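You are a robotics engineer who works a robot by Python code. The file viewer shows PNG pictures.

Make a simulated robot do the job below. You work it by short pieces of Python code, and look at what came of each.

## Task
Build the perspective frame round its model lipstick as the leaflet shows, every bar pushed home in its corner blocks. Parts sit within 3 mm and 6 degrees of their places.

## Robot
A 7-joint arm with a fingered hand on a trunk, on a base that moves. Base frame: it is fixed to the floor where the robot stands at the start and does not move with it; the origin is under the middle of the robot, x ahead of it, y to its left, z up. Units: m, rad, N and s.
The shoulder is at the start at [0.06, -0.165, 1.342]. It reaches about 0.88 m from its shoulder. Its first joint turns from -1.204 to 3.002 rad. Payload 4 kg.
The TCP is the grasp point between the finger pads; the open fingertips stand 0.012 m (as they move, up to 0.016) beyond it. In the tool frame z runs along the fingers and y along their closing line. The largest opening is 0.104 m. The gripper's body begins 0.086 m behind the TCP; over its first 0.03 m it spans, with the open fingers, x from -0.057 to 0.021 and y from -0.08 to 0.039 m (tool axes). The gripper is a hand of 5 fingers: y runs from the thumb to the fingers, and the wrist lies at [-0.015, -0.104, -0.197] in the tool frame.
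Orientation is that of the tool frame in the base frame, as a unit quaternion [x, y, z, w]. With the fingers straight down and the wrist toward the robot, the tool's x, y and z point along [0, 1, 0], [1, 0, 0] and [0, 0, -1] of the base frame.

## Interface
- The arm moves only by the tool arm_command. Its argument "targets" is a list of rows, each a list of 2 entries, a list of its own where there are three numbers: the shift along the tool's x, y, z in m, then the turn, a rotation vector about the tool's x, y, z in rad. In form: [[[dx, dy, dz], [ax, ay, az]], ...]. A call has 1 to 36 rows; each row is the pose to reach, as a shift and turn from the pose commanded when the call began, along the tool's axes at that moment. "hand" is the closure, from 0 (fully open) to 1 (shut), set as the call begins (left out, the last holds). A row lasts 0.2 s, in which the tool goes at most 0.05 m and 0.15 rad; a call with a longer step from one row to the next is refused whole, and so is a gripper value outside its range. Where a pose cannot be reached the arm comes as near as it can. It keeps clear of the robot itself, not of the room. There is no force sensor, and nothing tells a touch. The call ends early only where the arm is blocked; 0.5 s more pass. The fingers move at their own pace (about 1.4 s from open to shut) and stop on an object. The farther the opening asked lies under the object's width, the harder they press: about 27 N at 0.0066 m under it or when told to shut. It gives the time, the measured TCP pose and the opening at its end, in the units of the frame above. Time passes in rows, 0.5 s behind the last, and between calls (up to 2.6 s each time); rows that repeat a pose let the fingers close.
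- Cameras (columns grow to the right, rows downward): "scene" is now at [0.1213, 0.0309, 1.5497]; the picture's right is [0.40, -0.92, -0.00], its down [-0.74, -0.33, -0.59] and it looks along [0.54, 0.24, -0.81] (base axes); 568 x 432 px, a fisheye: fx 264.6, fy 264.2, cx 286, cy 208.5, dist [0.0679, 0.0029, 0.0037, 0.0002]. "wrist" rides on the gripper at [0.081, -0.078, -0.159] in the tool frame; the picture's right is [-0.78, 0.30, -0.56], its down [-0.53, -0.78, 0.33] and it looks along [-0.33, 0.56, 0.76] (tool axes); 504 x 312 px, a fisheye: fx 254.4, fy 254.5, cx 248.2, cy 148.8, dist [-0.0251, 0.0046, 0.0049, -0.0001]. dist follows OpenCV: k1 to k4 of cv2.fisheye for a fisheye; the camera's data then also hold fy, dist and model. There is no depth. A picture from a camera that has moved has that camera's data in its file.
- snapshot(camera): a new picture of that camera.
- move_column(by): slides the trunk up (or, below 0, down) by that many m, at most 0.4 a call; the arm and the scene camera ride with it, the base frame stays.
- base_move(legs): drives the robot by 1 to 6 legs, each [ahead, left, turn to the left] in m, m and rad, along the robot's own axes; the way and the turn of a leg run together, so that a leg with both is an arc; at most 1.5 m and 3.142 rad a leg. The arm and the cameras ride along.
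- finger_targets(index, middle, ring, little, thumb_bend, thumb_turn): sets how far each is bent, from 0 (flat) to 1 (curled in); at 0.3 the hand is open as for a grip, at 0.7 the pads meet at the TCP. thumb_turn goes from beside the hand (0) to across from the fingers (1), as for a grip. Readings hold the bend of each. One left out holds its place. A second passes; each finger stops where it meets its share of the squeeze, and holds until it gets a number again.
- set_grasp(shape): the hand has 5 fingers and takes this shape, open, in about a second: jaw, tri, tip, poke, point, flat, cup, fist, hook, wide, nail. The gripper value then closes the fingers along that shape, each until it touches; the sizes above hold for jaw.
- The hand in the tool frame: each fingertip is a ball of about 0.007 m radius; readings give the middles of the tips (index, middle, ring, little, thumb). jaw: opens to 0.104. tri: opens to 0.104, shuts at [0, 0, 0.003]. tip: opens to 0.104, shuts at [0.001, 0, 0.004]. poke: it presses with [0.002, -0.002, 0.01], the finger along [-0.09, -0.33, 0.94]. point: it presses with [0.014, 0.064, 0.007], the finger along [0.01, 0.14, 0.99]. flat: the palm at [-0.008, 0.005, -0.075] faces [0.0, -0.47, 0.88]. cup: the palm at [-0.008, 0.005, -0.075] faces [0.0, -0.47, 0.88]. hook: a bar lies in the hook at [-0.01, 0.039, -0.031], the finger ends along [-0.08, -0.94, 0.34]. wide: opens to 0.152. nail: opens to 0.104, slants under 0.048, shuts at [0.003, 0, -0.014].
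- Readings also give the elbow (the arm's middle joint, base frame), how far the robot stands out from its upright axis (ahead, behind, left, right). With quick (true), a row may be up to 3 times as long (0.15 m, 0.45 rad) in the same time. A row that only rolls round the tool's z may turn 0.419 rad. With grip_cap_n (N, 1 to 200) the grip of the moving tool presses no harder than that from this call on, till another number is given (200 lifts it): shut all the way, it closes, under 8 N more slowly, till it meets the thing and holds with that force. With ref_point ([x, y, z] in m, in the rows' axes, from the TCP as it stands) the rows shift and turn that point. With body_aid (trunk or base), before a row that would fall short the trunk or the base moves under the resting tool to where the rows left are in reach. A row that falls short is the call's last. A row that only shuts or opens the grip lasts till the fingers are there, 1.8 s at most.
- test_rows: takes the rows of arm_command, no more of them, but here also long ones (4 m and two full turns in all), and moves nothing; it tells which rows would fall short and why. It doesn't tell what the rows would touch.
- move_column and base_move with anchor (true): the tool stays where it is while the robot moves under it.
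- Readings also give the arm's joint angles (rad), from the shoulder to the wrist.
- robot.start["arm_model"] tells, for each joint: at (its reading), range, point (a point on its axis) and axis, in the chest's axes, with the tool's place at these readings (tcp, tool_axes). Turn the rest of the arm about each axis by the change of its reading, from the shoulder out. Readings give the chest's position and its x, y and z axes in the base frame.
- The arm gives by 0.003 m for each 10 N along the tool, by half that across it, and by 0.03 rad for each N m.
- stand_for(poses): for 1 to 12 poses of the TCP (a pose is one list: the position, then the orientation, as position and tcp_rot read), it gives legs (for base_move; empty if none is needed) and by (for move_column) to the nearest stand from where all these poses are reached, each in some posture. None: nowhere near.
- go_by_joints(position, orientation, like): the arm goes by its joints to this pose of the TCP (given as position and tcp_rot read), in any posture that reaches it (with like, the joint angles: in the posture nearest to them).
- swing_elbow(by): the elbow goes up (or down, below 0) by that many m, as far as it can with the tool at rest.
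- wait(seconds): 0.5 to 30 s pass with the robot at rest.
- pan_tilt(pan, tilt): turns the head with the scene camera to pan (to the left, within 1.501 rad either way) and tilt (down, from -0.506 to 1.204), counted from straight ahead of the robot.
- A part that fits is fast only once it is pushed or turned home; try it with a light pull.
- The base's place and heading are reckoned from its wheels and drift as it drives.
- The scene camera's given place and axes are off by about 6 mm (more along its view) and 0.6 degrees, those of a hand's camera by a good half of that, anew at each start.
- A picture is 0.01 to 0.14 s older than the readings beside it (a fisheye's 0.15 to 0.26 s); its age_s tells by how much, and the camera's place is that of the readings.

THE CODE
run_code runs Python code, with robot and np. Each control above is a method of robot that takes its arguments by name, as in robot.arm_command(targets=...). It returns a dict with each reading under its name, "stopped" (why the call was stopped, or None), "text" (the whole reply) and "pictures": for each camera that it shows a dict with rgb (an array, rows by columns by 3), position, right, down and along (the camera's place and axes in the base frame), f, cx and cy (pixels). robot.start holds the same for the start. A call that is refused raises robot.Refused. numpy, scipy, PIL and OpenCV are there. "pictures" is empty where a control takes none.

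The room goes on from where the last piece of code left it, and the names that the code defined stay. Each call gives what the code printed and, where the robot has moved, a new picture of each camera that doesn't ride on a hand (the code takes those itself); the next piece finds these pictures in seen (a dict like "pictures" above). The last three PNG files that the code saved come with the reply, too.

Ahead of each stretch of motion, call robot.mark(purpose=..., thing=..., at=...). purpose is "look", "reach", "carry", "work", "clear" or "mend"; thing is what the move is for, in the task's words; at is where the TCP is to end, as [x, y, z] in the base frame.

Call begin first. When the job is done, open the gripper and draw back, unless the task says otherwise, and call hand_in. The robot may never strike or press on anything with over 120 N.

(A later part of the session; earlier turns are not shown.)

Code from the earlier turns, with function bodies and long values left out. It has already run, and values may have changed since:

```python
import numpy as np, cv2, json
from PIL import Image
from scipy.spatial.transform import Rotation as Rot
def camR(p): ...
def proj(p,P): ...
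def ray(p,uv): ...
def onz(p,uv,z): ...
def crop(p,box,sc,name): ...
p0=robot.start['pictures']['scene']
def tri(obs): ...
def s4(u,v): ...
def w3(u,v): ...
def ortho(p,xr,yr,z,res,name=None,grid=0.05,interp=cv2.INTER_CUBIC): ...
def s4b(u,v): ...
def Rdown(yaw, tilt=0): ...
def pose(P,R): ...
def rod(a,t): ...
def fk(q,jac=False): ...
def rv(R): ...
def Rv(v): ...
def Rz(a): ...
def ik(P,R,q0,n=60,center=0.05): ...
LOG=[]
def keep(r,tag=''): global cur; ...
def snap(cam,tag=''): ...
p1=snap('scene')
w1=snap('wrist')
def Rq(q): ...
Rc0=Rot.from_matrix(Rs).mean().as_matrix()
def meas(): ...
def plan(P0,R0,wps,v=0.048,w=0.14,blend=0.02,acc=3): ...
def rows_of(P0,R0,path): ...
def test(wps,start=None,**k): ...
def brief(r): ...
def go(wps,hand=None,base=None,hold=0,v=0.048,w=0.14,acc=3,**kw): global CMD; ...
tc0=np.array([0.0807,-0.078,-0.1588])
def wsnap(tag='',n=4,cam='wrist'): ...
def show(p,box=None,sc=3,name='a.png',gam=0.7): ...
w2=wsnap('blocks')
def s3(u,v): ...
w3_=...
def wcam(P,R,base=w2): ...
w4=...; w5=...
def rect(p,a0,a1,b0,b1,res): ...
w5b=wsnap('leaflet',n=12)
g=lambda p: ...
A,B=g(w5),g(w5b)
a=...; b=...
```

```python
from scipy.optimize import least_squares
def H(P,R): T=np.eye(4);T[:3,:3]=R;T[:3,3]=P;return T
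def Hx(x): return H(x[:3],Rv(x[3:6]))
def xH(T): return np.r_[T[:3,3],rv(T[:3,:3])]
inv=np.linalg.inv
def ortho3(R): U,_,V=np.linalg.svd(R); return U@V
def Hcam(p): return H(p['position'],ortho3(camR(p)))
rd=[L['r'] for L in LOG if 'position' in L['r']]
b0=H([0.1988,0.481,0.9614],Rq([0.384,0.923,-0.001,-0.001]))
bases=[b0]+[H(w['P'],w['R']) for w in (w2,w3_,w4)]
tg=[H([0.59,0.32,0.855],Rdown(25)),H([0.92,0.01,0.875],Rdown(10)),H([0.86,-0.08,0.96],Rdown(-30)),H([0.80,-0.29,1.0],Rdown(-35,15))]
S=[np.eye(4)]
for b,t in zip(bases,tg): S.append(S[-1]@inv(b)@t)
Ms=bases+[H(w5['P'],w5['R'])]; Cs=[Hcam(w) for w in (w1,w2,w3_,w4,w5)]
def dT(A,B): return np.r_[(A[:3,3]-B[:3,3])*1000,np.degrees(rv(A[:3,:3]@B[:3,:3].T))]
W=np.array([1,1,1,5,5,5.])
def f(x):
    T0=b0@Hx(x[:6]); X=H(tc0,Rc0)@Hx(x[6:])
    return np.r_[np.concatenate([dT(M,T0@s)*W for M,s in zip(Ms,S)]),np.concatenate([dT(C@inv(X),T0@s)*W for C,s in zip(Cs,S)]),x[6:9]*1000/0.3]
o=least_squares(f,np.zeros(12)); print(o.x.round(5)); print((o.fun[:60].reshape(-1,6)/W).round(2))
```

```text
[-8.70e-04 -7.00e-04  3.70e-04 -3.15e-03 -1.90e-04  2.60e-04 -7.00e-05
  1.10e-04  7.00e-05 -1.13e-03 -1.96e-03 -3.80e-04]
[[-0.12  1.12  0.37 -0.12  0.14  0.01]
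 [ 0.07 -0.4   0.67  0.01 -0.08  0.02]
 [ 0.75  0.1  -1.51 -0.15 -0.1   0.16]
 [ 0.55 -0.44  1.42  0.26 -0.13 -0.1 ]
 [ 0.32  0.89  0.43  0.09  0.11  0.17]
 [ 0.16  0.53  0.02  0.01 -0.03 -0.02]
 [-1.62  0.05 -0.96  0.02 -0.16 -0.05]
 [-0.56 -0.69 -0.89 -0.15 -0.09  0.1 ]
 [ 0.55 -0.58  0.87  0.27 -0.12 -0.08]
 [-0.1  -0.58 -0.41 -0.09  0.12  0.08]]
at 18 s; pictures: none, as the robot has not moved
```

```python
lib=r'''
from scipy.ndimage import map_coordinates
def prism(poly,z0,z1,vert=None,bottom=None):
    n=len(poly); E=[]
    for i in range(n):
        a,b=poly[i],poly[(i+1)%n]; E.append([[*a,z1],[*b,z1]])
    for i in (bottom or []):
        a,b=poly[i],poly[(i+1)%n]; E.append([[*a,z0],[*b,z0]])
    for i in (vert or []): E.append([[*poly[i],z0],[*poly[i],z1]])
    return E
def sq(cx,cy,a,b=None):
    b=a if b is None else b
    return [(cx-a,cy-b),(cx+a,cy-b),(cx+a,cy+b),(cx-a,cy+b)]
def m_block(d):
    w,e,p0,p1,k,n,s,h=d
    poly=[(-w,-w),(e,-w),(e,-n),(p1,-n),(p1,-k),(p0,-k),(p0,k),(p1,k),(p1,n),(e,n),(e,w),(w,w),(w,e),(n,e),(n,p1),(k,p1),(k,p0),(-k,p0),(-k,p1),(-n,p1),(-n,e),(-w,e)]
    E=prism(poly,0,h,vert=[0,1,10,12,21],bottom=[0,1,9,10,11,12,20,21])+prism(sq(0,0,s),0,h)
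    B=[[-w,p0,-w,w],[p0,e,k,w],[p0,e,-w,-k],[p1,e,n,k],[p1,e,-k,-n]]
    B=[b+[0,h] for b in B]+[[b[2],b[3],b[0],b[1],0,h] for b in B]
    return np.array(E)/1000,np.array(B)/1000
def m_bar(d):
    L,w,hd,nk,n,k,h=d
    a=L-hd;b=a-nk
    half=[(b,-w),(b,-n),(a,-n),(a,-k),(L,-k),(L,k),(a,k),(a,n),(b,n),(b,w)]
    poly=half+[(-x,-y) for x,y in half]
    E=prism(poly,0,h,vert=[0,9,10,19,4,5,14,15],bottom=[9,19])
    B=[[-b,b,-w,w,0,h],[-L,L,-n,n,0,h],[a,L,-k,k,0,h],[-L,-a,-k,k,0,h]]
    return np.array(E)/1000,np.array(B)/1000
def m_post(d):
    # axis z, origin in the middle
    L,w,t,s=d
    E=prism(sq(0,0,w),-L,L,vert=[0,1,2,3],bottom=[0,1,2,3])+prism(sq(0,0,s),L,L+t,vert=[0,1,2,3])+prism(sq(0,0,s),-L,-L-t,vert=[0,1,2,3])
    B=[[-w,w,-w,w,-L,L],[-s,s,-s,s,-L-t,L+t]]
    return np.array(E)/1000,np.array(B)/1000
def m_plate(d):
    # origin on the top face; x = short way (away from the robot), y = long way
    A,Bq,t,a,b,s,h=d
    E=prism(sq(0,0,A,Bq),-t,0); B=[[-A,A,-Bq,Bq,-t,0]]
    for sx in(-1,1):
        for sy in(-1,1):
            E+=prism(sq(sx*a,sy*b,s),0,h,vert=[0,1,2,3],bottom=[0,1,2,3]); B.append([sx*a-s,sx*a+s,sy*b-s,sy*b+s,0,h])
    return np.array(E)/1000,np.array(B)/1000
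def xf(T,X): return X@T[:3,:3].T+T[:3,3]
def hidden(C,X,B,eps=0.00015):
    """segments from C to points X against boxes B (all in the boxes' frame)"""
    D=X-C; D=np.where(np.abs(D)<1e-12,1e-12,D); out=np.zeros(len(X),bool)
    for b in B:
        lo=b[0::2]+eps; hi=b[1::2]-eps; t1=(lo-C)/D; t2=(hi-C)/D
        tn=np.minimum(t1,t2).max(1); tf=np.maximum(t1,t2).min(1)
        out|=(tn<tf)&(tn<1)&(tf>0)
    return out
def projT(p,Tc,X):
    Q=(X-Tc[:3,3])@Tc[:3,:3]
    r=np.hypot(Q[:,0],Q[:,1]); th=np.arctan2(r,Q[:,2]); k=p['dist']; t2=th*th
    s=th*(1+t2*(k[0]+t2*(k[1]+t2*(k[2]+t2*k[3]))))/np.maximum(r,1e-12)
    return np.stack([p['f']*Q[:,0]*s+p['cx'],p['fy']*Q[:,1]*s+p['cy']],-1)
def withT(p,Tc):
    q=dict(p); q.update(position=Tc[:3,3],right=Tc[:3,0],down=Tc[:3,1],along=Tc[:3,2]); return q
def samples(p,Tc,To,E,B,occ=(),step=1.5,end=1.2,mask=None):
    A=projT(p,Tc,xf(To,E[:,0])); Z=projT(p,Tc,xf(To,E[:,1])); ln=np.linalg.norm(A-Z,axis=1); I=[];T=[]
    for i,l in enumerate(ln):
        if l<2*end: continue
        n=max(1,int((l-2*end)/step)+1); t=np.array([.5]) if n==1 else np.linspace(end/l,1-end/l,n); I+=[i]*n; T+=list(t)
    I=np.array(I,int);T=np.array(T); X=E[I,0]*(1-T[:,None])+E[I,1]*T[:,None]
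    ok=~hidden(xf(inv(To),Tc[:3,3][None])[0],X,B); Xw=xf(To,X)
    for T2,B2 in occ: Ti=inv(T2); ok&=~hidden(xf(Ti,Tc[:3,3][None])[0],xf(Ti,Xw),B2)
    uv=projT(p,Tc,Xw); h,w=p['rgb'].shape[:2]
    ok&=(uv[:,0]>3)&(uv[:,0]<w-4)&(uv[:,1]>3)&(uv[:,1]<h-4)
    if mask is not None:
        ii=np.clip(uv.round().astype(int),0,[w-1,h-1]); ok&=mask[ii[:,1],ii[:,0]]==0
    d=E[I,1]-E[I,0]; d/=np.linalg.norm(d,axis=1)[:,None]+1e-12
    tg=projT(p,Tc,xf(To,X+d*1e-4))-uv; tg/=np.linalg.norm(tg,axis=1)[:,None]+1e-12
    return I[ok],T[ok],uv[ok],tg[ok]
def spl(p):
    if 'spl' not in p:
        from scipy.ndimage import spline_filter
        im=p['avg'] if 'avg' in p else p['rgb'].astype(np.float32)
        im=255*(np.maximum(im,0)/255)**p.get('gam',1.0)
        p['spl']=[spline_filter(im[...,c].astype(float),3) for c in range(3)]
    return p['spl']
def findedge(p,uv,tg,r=2.0,gmin=3.0):
    n=np.stack([-tg[:,1],tg[:,0]],1); ds=0.25; s=np.arange(-r-0.75,r+0.76,ds)
    pts=uv[:,None,None,:]+n[:,None,None,:]*s[None,:,None,None]+tg[:,None,None,:]*np.array([-.6,0,.6])[None,None,:,None]
    V=np.stack([map_coordinates(c,[pts[...,1],pts[...,0]],order=3,prefilter=False,mode='nearest').mean(2) for c in spl(p)],-1)
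    Gv=(V[:,4:]-V[:,:-4]); G=np.linalg.norm(Gv,axis=2)/np.sqrt(3); sc=s[2:-2]
    pk=(G[:,1:-1]>=G[:,:-2])&(G[:,1:-1]>G[:,2:])
    score=np.where(pk,G[:,1:-1]**0.5*np.exp(-0.5*(sc[1:-1]/(0.8*r))**2),0); j=score.argmax(1)+1; ar=np.arange(len(uv))
    a,b,c=G[ar,j-1],G[ar,j],G[ar,j+1]; off=sc[j]+ds*0.5*(a-c)/np.minimum(a-2*b+c,-1e-9)
    ok=(score.max(1)>0)&(b>gmin); sign=np.sign(Gv[ar,j].sum(1))
    return uv+n*off[:,None],n,b,ok,sign
def overlay(p,Tc,objs,box=None,sc=8,name='a.png',gam=0.6,pts=None,mask=None,pad=14):
    UV=[]
    for k,(To,E,B) in enumerate(objs):
        occ=[(o[0],o[2]) for j,o in enumerate(objs) if j!=k]
        UV.append(samples(p,Tc,To,E,B,occ,step=4/sc,end=0.0001,mask=mask)[2])
    UV=np.vstack(UV); h,w=p['rgb'].shape[:2]
    if box is None: box=(max(0,int(UV[:,0].min())-pad),max(0,int(UV[:,1].min())-pad),min(w,int(UV[:,0].max())+pad),min(h,int(UV[:,1].max())+pad))
    im=show(p,box,sc,None,gam).copy()
    for u in ((UV-box[:2]+.5)*sc-.5).round().astype(int):
        if 0<=u[0]<im.shape[1] and 0<=u[1]<im.shape[0]: im[u[1],u[0]]=(0,255,0); im[u[1],min(u[0]+1,im.shape[1]-1)]=(0,255,0)
    if pts is not None:
        for u in ((pts-box[:2]+.5)*sc-.5).round().astype(int): cv2.circle(im,tuple(map(int,u)),1,(255,0,255),-1)
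    if name: Image.fromarray(im).save(name)
    return im
def montage(ims,name='a.png',W=1800):
    rows=[[]];x=0
    for im in ims:
        if x+im.shape[1]>W and rows[-1]: rows.append([]);x=0
        rows[-1].append(im);x+=im.shape[1]+4
    Hh=sum(max(i.shape[0] for i in r)+4 for r in rows); Ww=max(sum(i.shape[1]+4 for i in r) for r in rows); out=np.zeros((Hh,Ww,3),np.uint8);y=0
    for r in rows:
        x=0
        for i in r: out[y:y+i.shape[0],x:x+i.shape[1]]=i;x+=i.shape[1]+4
        y+=max(i.shape[0] for i in r)+4
    Image.fromarray(out).save(name)
class BA:
    """variables with priors; terms are functions of the variables that give whitened residuals"""
    def __init__(s): s.v={};s.prior={};s.terms=[];s.edges=[]
    def add(s,n,x,sig):
        s.v[n]=np.array(x,float); s.prior[n]=(np.array(x,float),np.broadcast_to(np.array(sig,float),np.shape(x)).copy())
    def term(s,deps,f,robust=False): s.terms.append((deps,f,robust))
    def edge(s,p,deps,camf,objf,modf,mask=None,occ=None,sig=0.35,sel=None,gmin=3.0): s.edges.append(dict(p=p,deps=deps,camf=camf,objf=objf,modf=modf,mask=mask,occ=occ,sig=sig,sel=sel,gmin=gmin))
    def match(s,r):
        s.et=[]
        for e in s.edges:
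            E,B=e['modf'](s.v); Tc=e['camf'](s.v); To=e['objf'](s.v)
            I,T,uv,tg=samples(e['p'],Tc,To,E,B,occ=e['occ'](s.v) if e['occ'] else (),mask=e['mask'])
            if e['sel'] is not None: k=np.isin(I,e['sel']); I,T,uv,tg=I[k],T[k],uv[k],tg[k]
            if len(I)==0: e['q']=np.zeros((0,2)); e['f']=None; continue
            q,n,g,ok,sg=findedge(e['p'],uv,tg,r,e['gmin']); e['nall']=len(I); I,T,q,n,g,sg=I[ok],T[ok],q[ok],n[ok],g[ok],sg[ok]
            cnt=np.bincount(I,minlength=len(E))[I] if len(I) else np.zeros(0)
            wt=np.minimum(1,g/12)/e['sig']/np.sqrt(1+cnt/12); e['q']=q; e['wt']=wt; e['I']=I
            def f(v,e=e,I=I,T=T,q=q,n=n,wt=wt,sg=sg,g=g):
                E=e['modf'](v)[0]; X=E[I,0]*(1-T[:,None])+E[I,1]*T[:,None]
                d=((projT(e['p'],e['camf'](v),xf(e['objf'](v),X))-q)*n).sum(1)
                if 'bias' in v: d=d-v['bias'][0]*sg
                return d*wt
            e['f']=f; s.et.append((e['deps']+(['bias'] if 'bias' in s.v else []),f,wt*max(0.3,r/4)))
    def step(s):
        names=[n for n in s.v]; idx={};k=0
        for n in names:
            fr=np.where(s.prior[n][1]>0)[0]; idx[n]=(fr,k+np.arange(len(fr))); k+=len(fr)
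        A=np.zeros((k,k));b=np.zeros(k)
        for n in names:
            fr,ii=idx[n]; m,sg=s.prior[n]; A[ii,ii]+=1/sg[fr]**2; b[ii]-=(s.v[n][fr]-m[fr])/sg[fr]**2
        for deps,f,rob in s.terms+s.et:
            r0=f(s.v)
            if len(r0)==0: continue
            cols=[];J=[]
            for n in deps:
                for a,ii in zip(*idx[n]):
                    h=min(s.prior[n][1][a]*1e-3,1e-5 if s.prior[n][1][a]<0.09 else 1e-3); s.v[n][a]+=h; J.append((f(s.v)-r0)/h); s.v[n][a]-=h; cols.append(ii)
            if not cols: continue
            J=np.array(J).T
            w=np.ones(len(r0)) if rob is False else 1/(1+(r0/(1.5 if rob is True else rob))**2)
            A[np.ix_(cols,cols)]+=J.T@(J*w[:,None]); b[cols]-=J.T@(w*r0)
        s.C=np.linalg.inv(A); dx=s.C@b; s.idx=idx
        for n in names: fr,ii=idx[n]; s.v[n][fr]+=dx[ii]
    def solve(s,rs=(4,3,2,1.5,1.2,1.2),it=2):
        for r in rs:
            s.match(r)
            for i in range(it): s.step()
    def sd(s,n):
        o=np.zeros(len(s.v[n])); fr,ii=s.idx[n]; o[fr]=np.sqrt(np.diag(s.C)[ii]); return o
    def stats(s):
        return [(len(e['q']),e.get('nall',0),round(float(np.median(np.abs(e['f'](s.v)/e['wt']))),2)) if e['f'] and len(e['q']) else None for e in s.edges]
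def Hz(x): return H(x[:3],rod([0,0,1],x[3])@Rv([x[4],x[5],0]) if len(x)>4 else rod([0,0,1],x[3]))
'''
open('lib.py','w').write(lib); exec(lib)
# first guess of the plate from its corners
c3=[(70+612/6-.5,60+85/6-.5),(70+90/6-.5,60+773/6-.5),(70+1118/6-.5,60+1345/6-.5),(70+1342/6-.5,60+635/6-.5)]
c4=[(20+166/8-.5,70+150/8-.5),(20+138/8-.5,70+1160/8-.5),(20+1355/8-.5,70+1035/8-.5),(20+1221/8-.5,70+168/8-.5)]
C=[]
for a,b in zip(c3,c4): X,e=tri([(w3_,a),(w4,b)]); print(X.round(4),e); C.append(X)
C=np.array(C); print(np.linalg.norm(C-np.roll(C,1,0),axis=1),C.mean(0))
for a,b in [((658,238),(290,270)),((324,718),(278,952)),((1242,667),(1104,273)),((853,692),(709,570))]:
    X,e=tri([(w3_,(70+a[0]/6-.5,60+a[1]/6-.5)),(w4,(20+b[0]/8-.5,70+b[1]/8-.5))]); print(X.round(4),e)
```

```text
[1.0703 0.1476 0.7313] [[0.3, 1.4], [-0.9, -0.8]]
[0.866  0.1232 0.7244] [[-0.2, -0.7], [0.4, 0.3]]
[ 0.8926 -0.1157  0.755 ] [[-0.4, 1.1], [-0.2, -1.0]]
[ 1.0912 -0.0953  0.7457] [[0.1, 2.5], [-1.3, -1.9]]
[0.24427768 0.20584913 0.24225709 0.19990192] [0.98002679 0.01494019 0.73909481]
[1.042  0.1101 0.7362] [[0.1, 1.2], [-0.7, -0.8]]
[0.9048 0.0933 0.7349] [[-0.2, -0.1], [0.2, -0.0]]
[ 1.0543 -0.0675  0.7523] [[-0.0, 1.8], [-0.8, -1.3]]
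[0.9805 0.0111 0.7478] [[-0.1, 0.9], [-0.3, -0.7]]
at 18 s; pictures: none, as the robot has not moved
```

```python
c1=[s3(909,556),s3(931,665),None,s3(1066,547)]
for z in (0.76,0.785):
  for p,c in ((w3_,c3),(w4,c4)):
    Q=onz(p,c,z); print(z,Q.round(4)[:,:2].tolist(),np.linalg.norm(Q-np.roll(Q,1,0),axis=1).round(4))
  print(onz(p1,[c1[0],c1[1],c1[3]],z).round(4)[:,:2].tolist())
  print(onz(p0,[s4(807,323),s4(785,438),s4(998,362)],z).round(4)[:,:2].tolist())
for p,c in ((w3_,c3),(w4,c4)):
    def f(x): 
        X=np.array([[x[6],0.1,0],[-x[6],0.1,0],[-x[6],-0.1,0],[x[6],-0.1,0]]); return (proj(p,xf(Hx(x[:6]),X))-np.array(c)).ravel()
    o=least_squares(f,[0.94,0.03,0.785,0,0,0.15,0.085]); print(o.x[:3].round(4),np.degrees(o.x[3:6]).round(2),o.x[6].round(4),o.fun.round(2),p['position'])
```

```text
0.76 [[1.0485, 0.1426], [0.8613, 0.117], [0.8929, -0.112], [1.0818, -0.0847]] [0.2296 0.189  0.2312 0.1908]
0.76 [[1.0516, 0.1368], [0.8635, 0.1152], [0.8902, -0.114], [1.0779, -0.0931]] [0.2314 0.1894 0.2308 0.1888]
[[1.0572, 0.1599], [0.8732, 0.1344], [1.0841, -0.064]]
[[1.0505, 0.1661], [0.8679, 0.1378], [1.0865, -0.0535]]
0.785 [[1.0283, 0.1364], [0.8582, 0.1132], [0.887, -0.0947], [1.0584, -0.0699]] [0.2085 0.1716 0.2099 0.1733]
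0.785 [[1.0365, 0.1292], [0.8613, 0.1091], [0.8863, -0.1042], [1.061, -0.0848]] [0.2154 0.1763 0.2148 0.1758]
[[1.0334, 0.1613], [0.8552, 0.1366], [1.0595, -0.0555]]
[[1.0211, 0.1618], [0.8442, 0.1344], [1.0559, -0.0509]]
[0.9529 0.024  0.7952] [-0.63  0.54  7.82] 0.0831 [ 0.05  0.02 -0.06  0.02  0.01 -0.06  0.    0.02] [0.8283 0.0758 1.0315]
[0.9521 0.0133 0.8087] [ 0.06 -0.37  6.57] 0.0816 [-0.11  0.01  0.09 -0.14  0.08  0.14 -0.07 -0.03] [0.8328 0.0271 1.1217]
at 18 s; pictures: none, as the robot has not moved
```

```python
for w in (w2,w3_,w4,w5):
    r=w['rd']; P,R,_=fk(np.array(r['joint angles'])); Tch=H(r['chest position'],ortho3(np.array(r['chest axes']).T))
    print(dT(Tch@H(P,ortho3(R)),H(w['P'],w['R'])).round(2),r['chest position'],r['chest axes'])
ims=[ortho(p,(0.68,1.1),(-0.3,0.3),0.775,0.0007,None,0.05) for p in (w3_,w4,w5,p1)]
montage(ims,'a.png',1800)
```

```text
[-0.33  0.81  0.73 -0.05 -0.2  -0.02] [0.1907, 0.167, 1.3435] [[0.7096, 0.7046, -0.0011], [-0.7046, 0.7096, 0.0027], [0.0027, -0.0011, 1.0]]
[-1.69 -0.73  0.79 -0.04  0.18 -0.01] [0.1919, 0.165, 1.3429] [[0.7096, 0.7046, -0.0009], [-0.7046, 0.7096, 0.0044], [0.0038, -0.0024, 1.0]]
[-2.29 -1.25 -0.97  0.09  0.01 -0.05] [0.1903, 0.1634, 1.3423] [[0.7096, 0.7046, -0.0003], [-0.7046, 0.7096, 0.0043], [0.0032, -0.0028, 1.0]]
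[-0.7  -2.66 -0.77 -0.1   0.09 -0.1 ] [0.1907, 0.1616, 1.3427] [[0.7096, 0.7046, 0.0007], [-0.7046, 0.7096, 0.0043], [0.0025, -0.0035, 1.0]]
at 18 s; pictures: a.png
```

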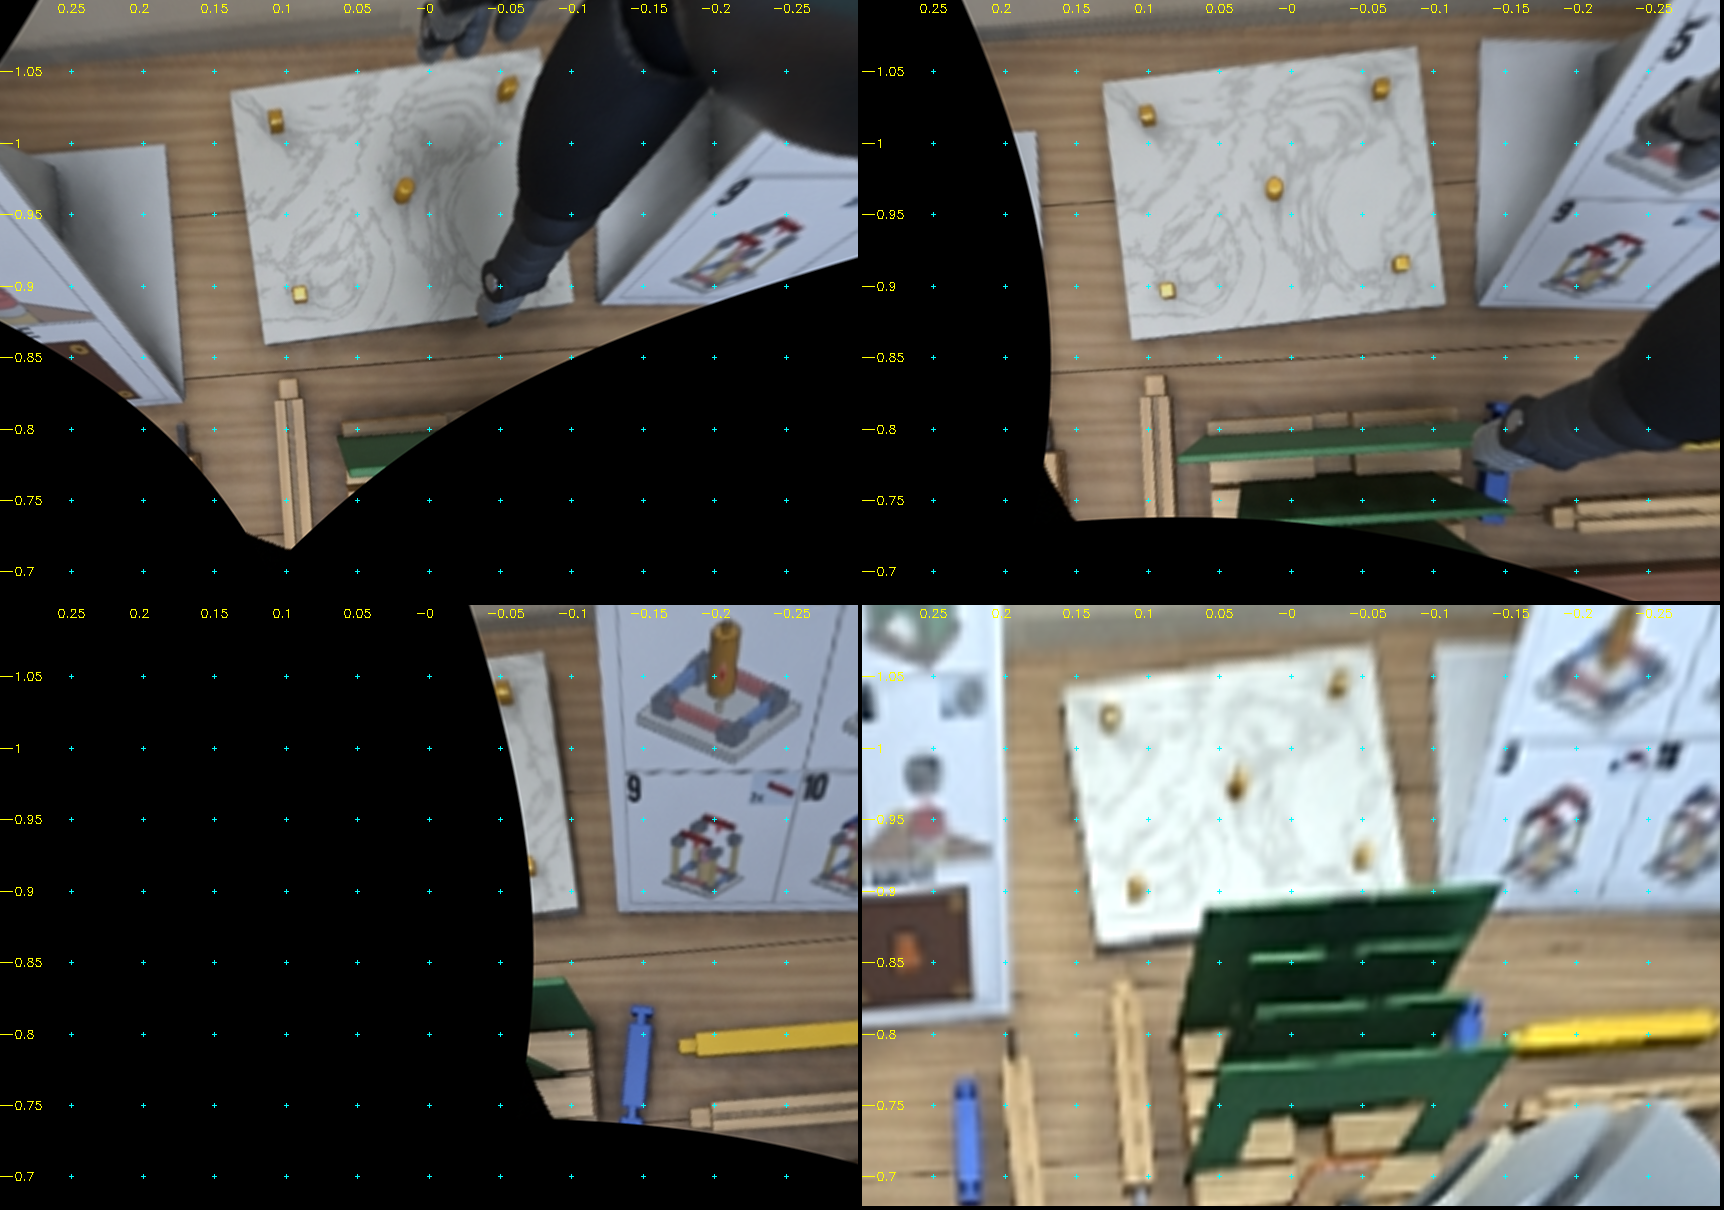

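```python
r=keep(robot.wait(seconds=0.5)); brief(r)
w5c=wsnap('leaflet')
A,B=g(w5b),g(w5c)
for box in [(50,20,150,120),(150,100,250,200),(20,230,200,300),(380,170,480,280)]:
    a=A[box[1]:box[3],box[0]:box[2]];b=B[box[1]:box[3],box[0]:box[2]]
    M=np.eye(2,3,dtype=np.float32); cc,M=cv2.findTransformECC(a,b,M,cv2.MOTION_TRANSLATION); print(cc,M[:,2])
print(w5b['position'],w5c['position'],w5c['along'],w5c['age_s'])
```

```text
t 18.6 P [0.8, -0.2886, 1.0001] yaw -34.7 z [ 0.209 -0.15  -0.966] w 0.1035 q [-0.836, 0.572, 1.148, 1.665, 0.386, -0.927, 0.77] elb [0.3432, -0.1883, 1.1516] chest z 1.3427  
0.9791136090872709 [1.0782768  0.36347294]
0.9937055553719705 [0.90571153 0.32361233]
0.9723991001159368 [0.96270293 0.38594586]
0.9999376596862698 [-0.00292504  0.00546757]
[ 0.7508 -0.1565  1.1317] [ 0.7507 -0.1565  1.1318] [ 0.4095 -0.6959 -0.5901] 0.234
at 19 s; pictures: scene
```

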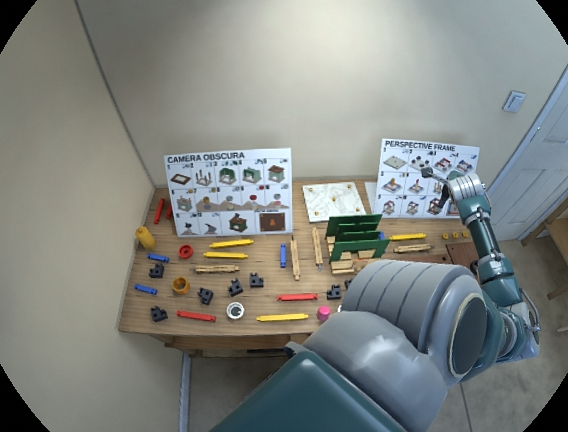

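```python
robot.mark(purpose='reach',thing='first corner block',at=[0.60,0.0,0.80])
r=keep(robot.set_grasp(shape='tri')); print(r['text'])
w6=wsnap('tri'); show(w6,name='a.png')
im=ortho(p0,(0.45,0.7),(-0.15,0.2),0.797,0.0003,None,0.02); Image.fromarray((255*(im/255)**0.6).astype(np.uint8)).save('b.png')
CMD_T=b0@Hx(np.array([-8.7e-4,-7e-4,3.7e-4,-3.15e-3,-1.9e-4,2.6e-4]))@S[-1]
print(CMD_T.round(4))
```

```text
t: 19.5
position: [0.8, -0.2886, 1.0002]
tcp_rot: [0.878, 0.46, 0.058, 0.116]
gripper_width: 0.1018
shape: tri
bend: [0.31, 0.3, 0.92, 0.92, 0.3, 0.97]
fingertips: [[0.0092, 0.0578, 0.0037], [-0.0088, 0.0592, 0.0038], [-0.0256, -0.0069, -0.0496], [-0.0373, -0.0097, -0.0566], [-0.0003, -0.0592, 0.0027]]
joint angles: [-0.836, 0.572, 1.148, 1.665, 0.384, -0.927, 0.77]
elbow: [0.3432, -0.1883, 1.1516]
trunk travel left (down, up): [-0.837, 0.073]
robot x, y, heading: [0.1833, 0.1652, 0.788]
stands out: [0.24, 0.24, 0.24, 0.829]
chest position: [0.1906, 0.1616, 1.3427]
chest axes: [[0.7096, 0.7046, 0.0008], [-0.7046, 0.7096, 0.0042], [0.0024, -0.0035, 1.0]]
head pan, tilt: [-0.75, 0.899]
[[ 0.5722  0.7927  0.2102  0.7999]
 [ 0.8201 -0.5515 -0.1525 -0.2895]
 [-0.005   0.2596 -0.9657  0.9997]
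 [ 0.      0.      0.      1.    ]]
at 20 s; pictures: scene, a.png, b.png
```

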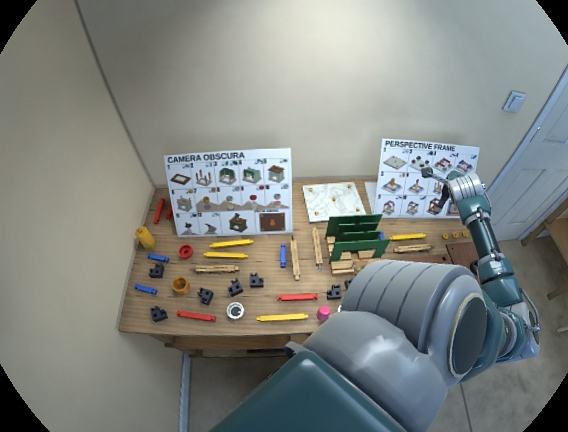

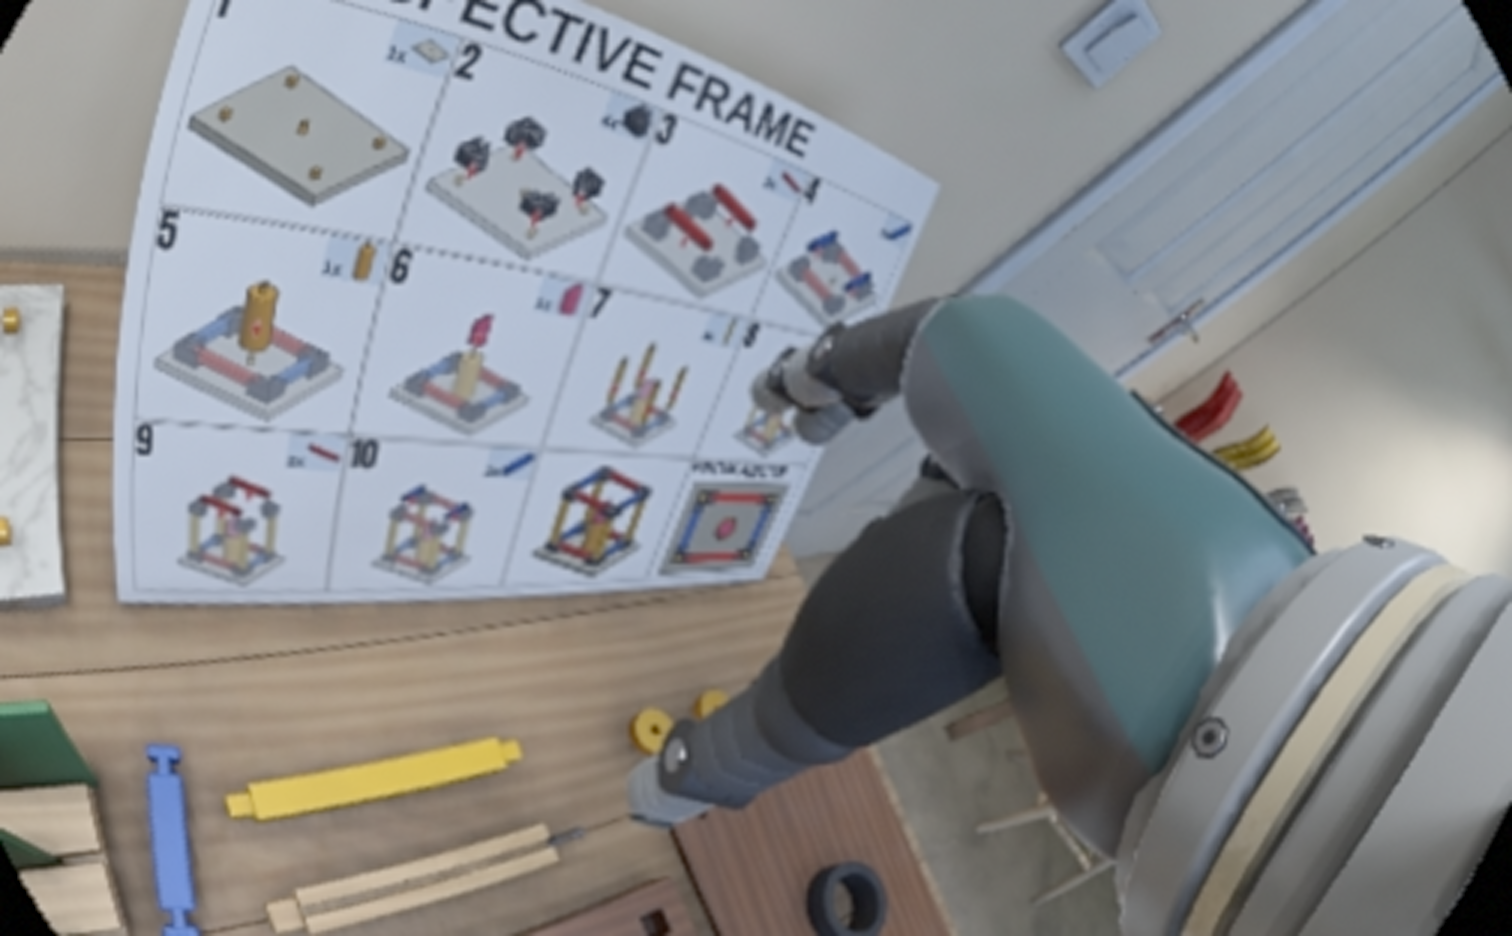

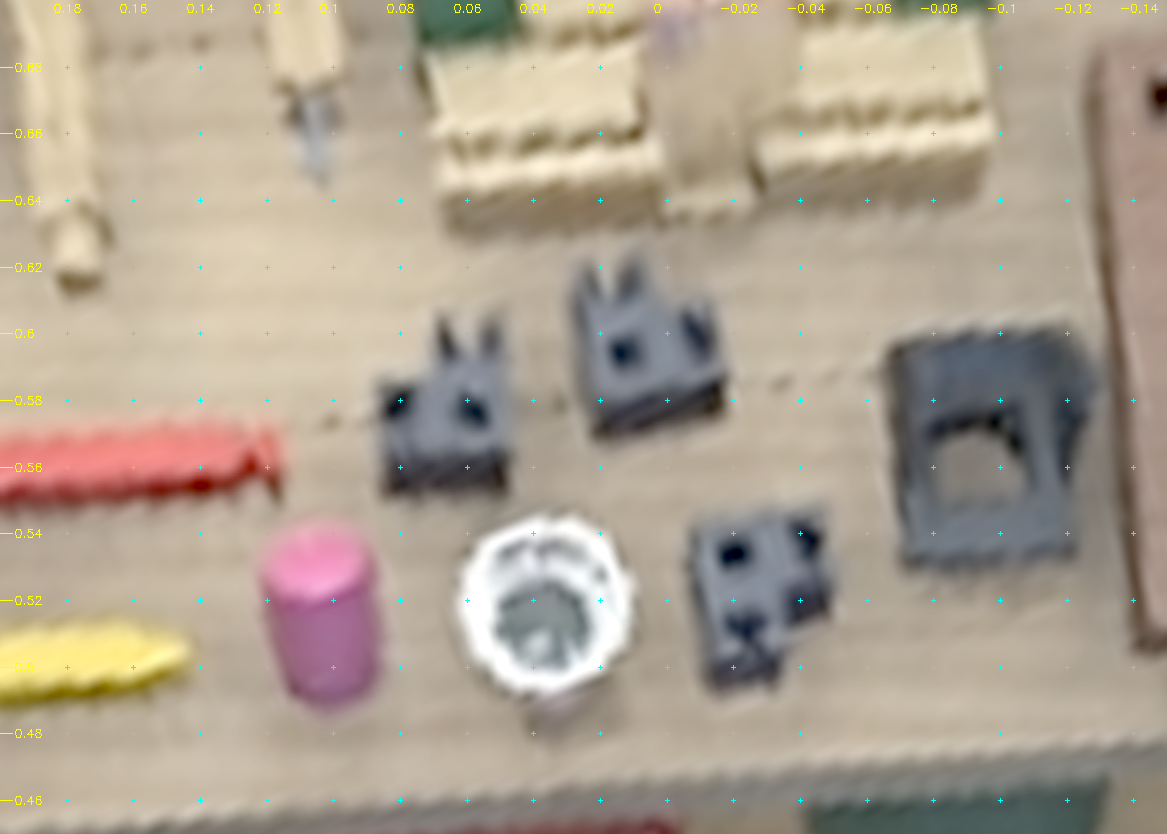

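```python
from scipy.spatial.transform import Slerp
CMD=CMD_T.copy()
def planT(T0,wps,v=0.048,w=0.14,acc=2.0,acc2=1.0):
    """wps: list of T or (T,v). Straight legs, corners and ends rounded by two box filters in time (rows)."""
    Ts=[T0];dur=[]
    for wp in wps:
        T,vv=(wp if isinstance(wp,tuple) else (wp,v))
        dur.append(max(np.linalg.norm(T[:3,3]-Ts[-1][:3,3])/vv,np.linalg.norm(rv(Ts[-1][:3,:3].T@T[:3,:3]))/w,1e-3)); Ts.append(T)
    t=np.r_[0,np.cumsum(dur)]; Ps=np.array([T[:3,3] for T in Ts]); sl=Slerp(t,Rot.from_matrix([T[:3,:3] for T in Ts]))
    n=max(1,int(np.ceil(t[-1]+acc+acc2-1e-6))); k=t[-1]/max(n-acc-acc2,1e-6)
    off=(np.linspace(0,acc,9)[:,None]+np.linspace(0,acc2,5)[None]).ravel(); out=[]
    for i in range(1,n+1):
        tt=np.clip((i-off)*k,0,t[-1])
        out.append(H(np.stack([np.interp(tt,t,Ps[:,j]) for j in range(3)],1).mean(0),sl(tt).mean().as_matrix()))
    out[-1]=Ts[-1]
    return out
def rowsT(T0,path):
    Ti=inv(T0); return [[(Ti@T)[:3,3].tolist(),rv((Ti@T)[:3,:3]).tolist()] for T in path]
def measT(): return H(*meas())
def test(wps,**k):
    path=planT(CMD,wps,**k); n=len(path)
    if n>36: path=[path[i] for i in np.linspace(0,n-1,36).round().astype(int)]
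    r=robot.test_rows(targets=rowsT(CMD,path)); ok=r['text'].startswith('every row')
    print(n,'rows:','ok' if ok else r['text']); return ok
HIST=[]
def run(path,hand=None,quiet=False,**kw):
    global CMD
    if hand is not None: kw['hand']=float(hand)
    while path:
        seg,path=path[:36],path[36:]
        r=keep(robot.arm_command(targets=rowsT(CMD,seg),**kw)); CMD=seg[-1].copy(); kw.pop('hand',None)
        if r['stopped'] or 'short' in r['text']: print(r['text']); break
    e=dT(measT(),CMD); HIST.append((CMD.copy(),measT(),r['joint angles']))
    if not quiet: brief(r); print('   meas-cmd mm',e[:3].round(1),'deg',e[3:].round(2))
    return r
def go(wps,hand=None,hold=0,v=0.048,w=0.14,acc=2.0,acc2=1.0,**kw):
    path=planT(CMD,wps,v=v,w=w,acc=acc,acc2=acc2); return run(path+[path[-1]]*hold,hand,**kw)
def TD(P,yaw,tilt=0): return H(np.array(P,float),Rdown(yaw,tilt))
VIEWS=[]
def look(tag='',n=3):
    p=wsnap(tag,n); p['cmd']=CMD.copy(); p['tag']=tag; p['k']=len(VIEWS); VIEWS.append(p); return p
w6['cmd']=CMD.copy(); w6['tag']='leaflet'; w6['k']=0; VIEWS.append(w6)
wps=[TD([0.63,-0.15,0.98],-5),TD([0.565,-0.03,0.93],10),(TD([0.565,-0.02,0.865],10),0.035)]
if test(wps):
    go(wps,hold=1,hand=0.3); print(cur['fingertips'],cur['bend']); v=look('near blocks'); show(v)
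```

```text
13 rows: ok
t 22.5 P [0.562, -0.02, 0.8653] yaw 10.0 z [ 0.    -0.003 -1.   ] w 0.0718 q [-0.991, -0.007, 0.689, 2.204, 0.517, -0.726, 0.08] elb [0.1574, -0.1087, 1.1416] chest z 1.342  
   meas-cmd mm [-3.   0.   0.3] deg [-0.16 -0.01 -0.02]
[[0.0082, 0.0442, 0.0044], [-0.0081, 0.0427, 0.0031], [-0.0243, -0.0084, -0.0553], [-0.0372, -0.0077, -0.0615], [0.0006, -0.0442, 0.0027]] [0.42, 0.42, 0.95, 0.96, 0.43, 0.99]
at 23 s; pictures: scene, a.png
```

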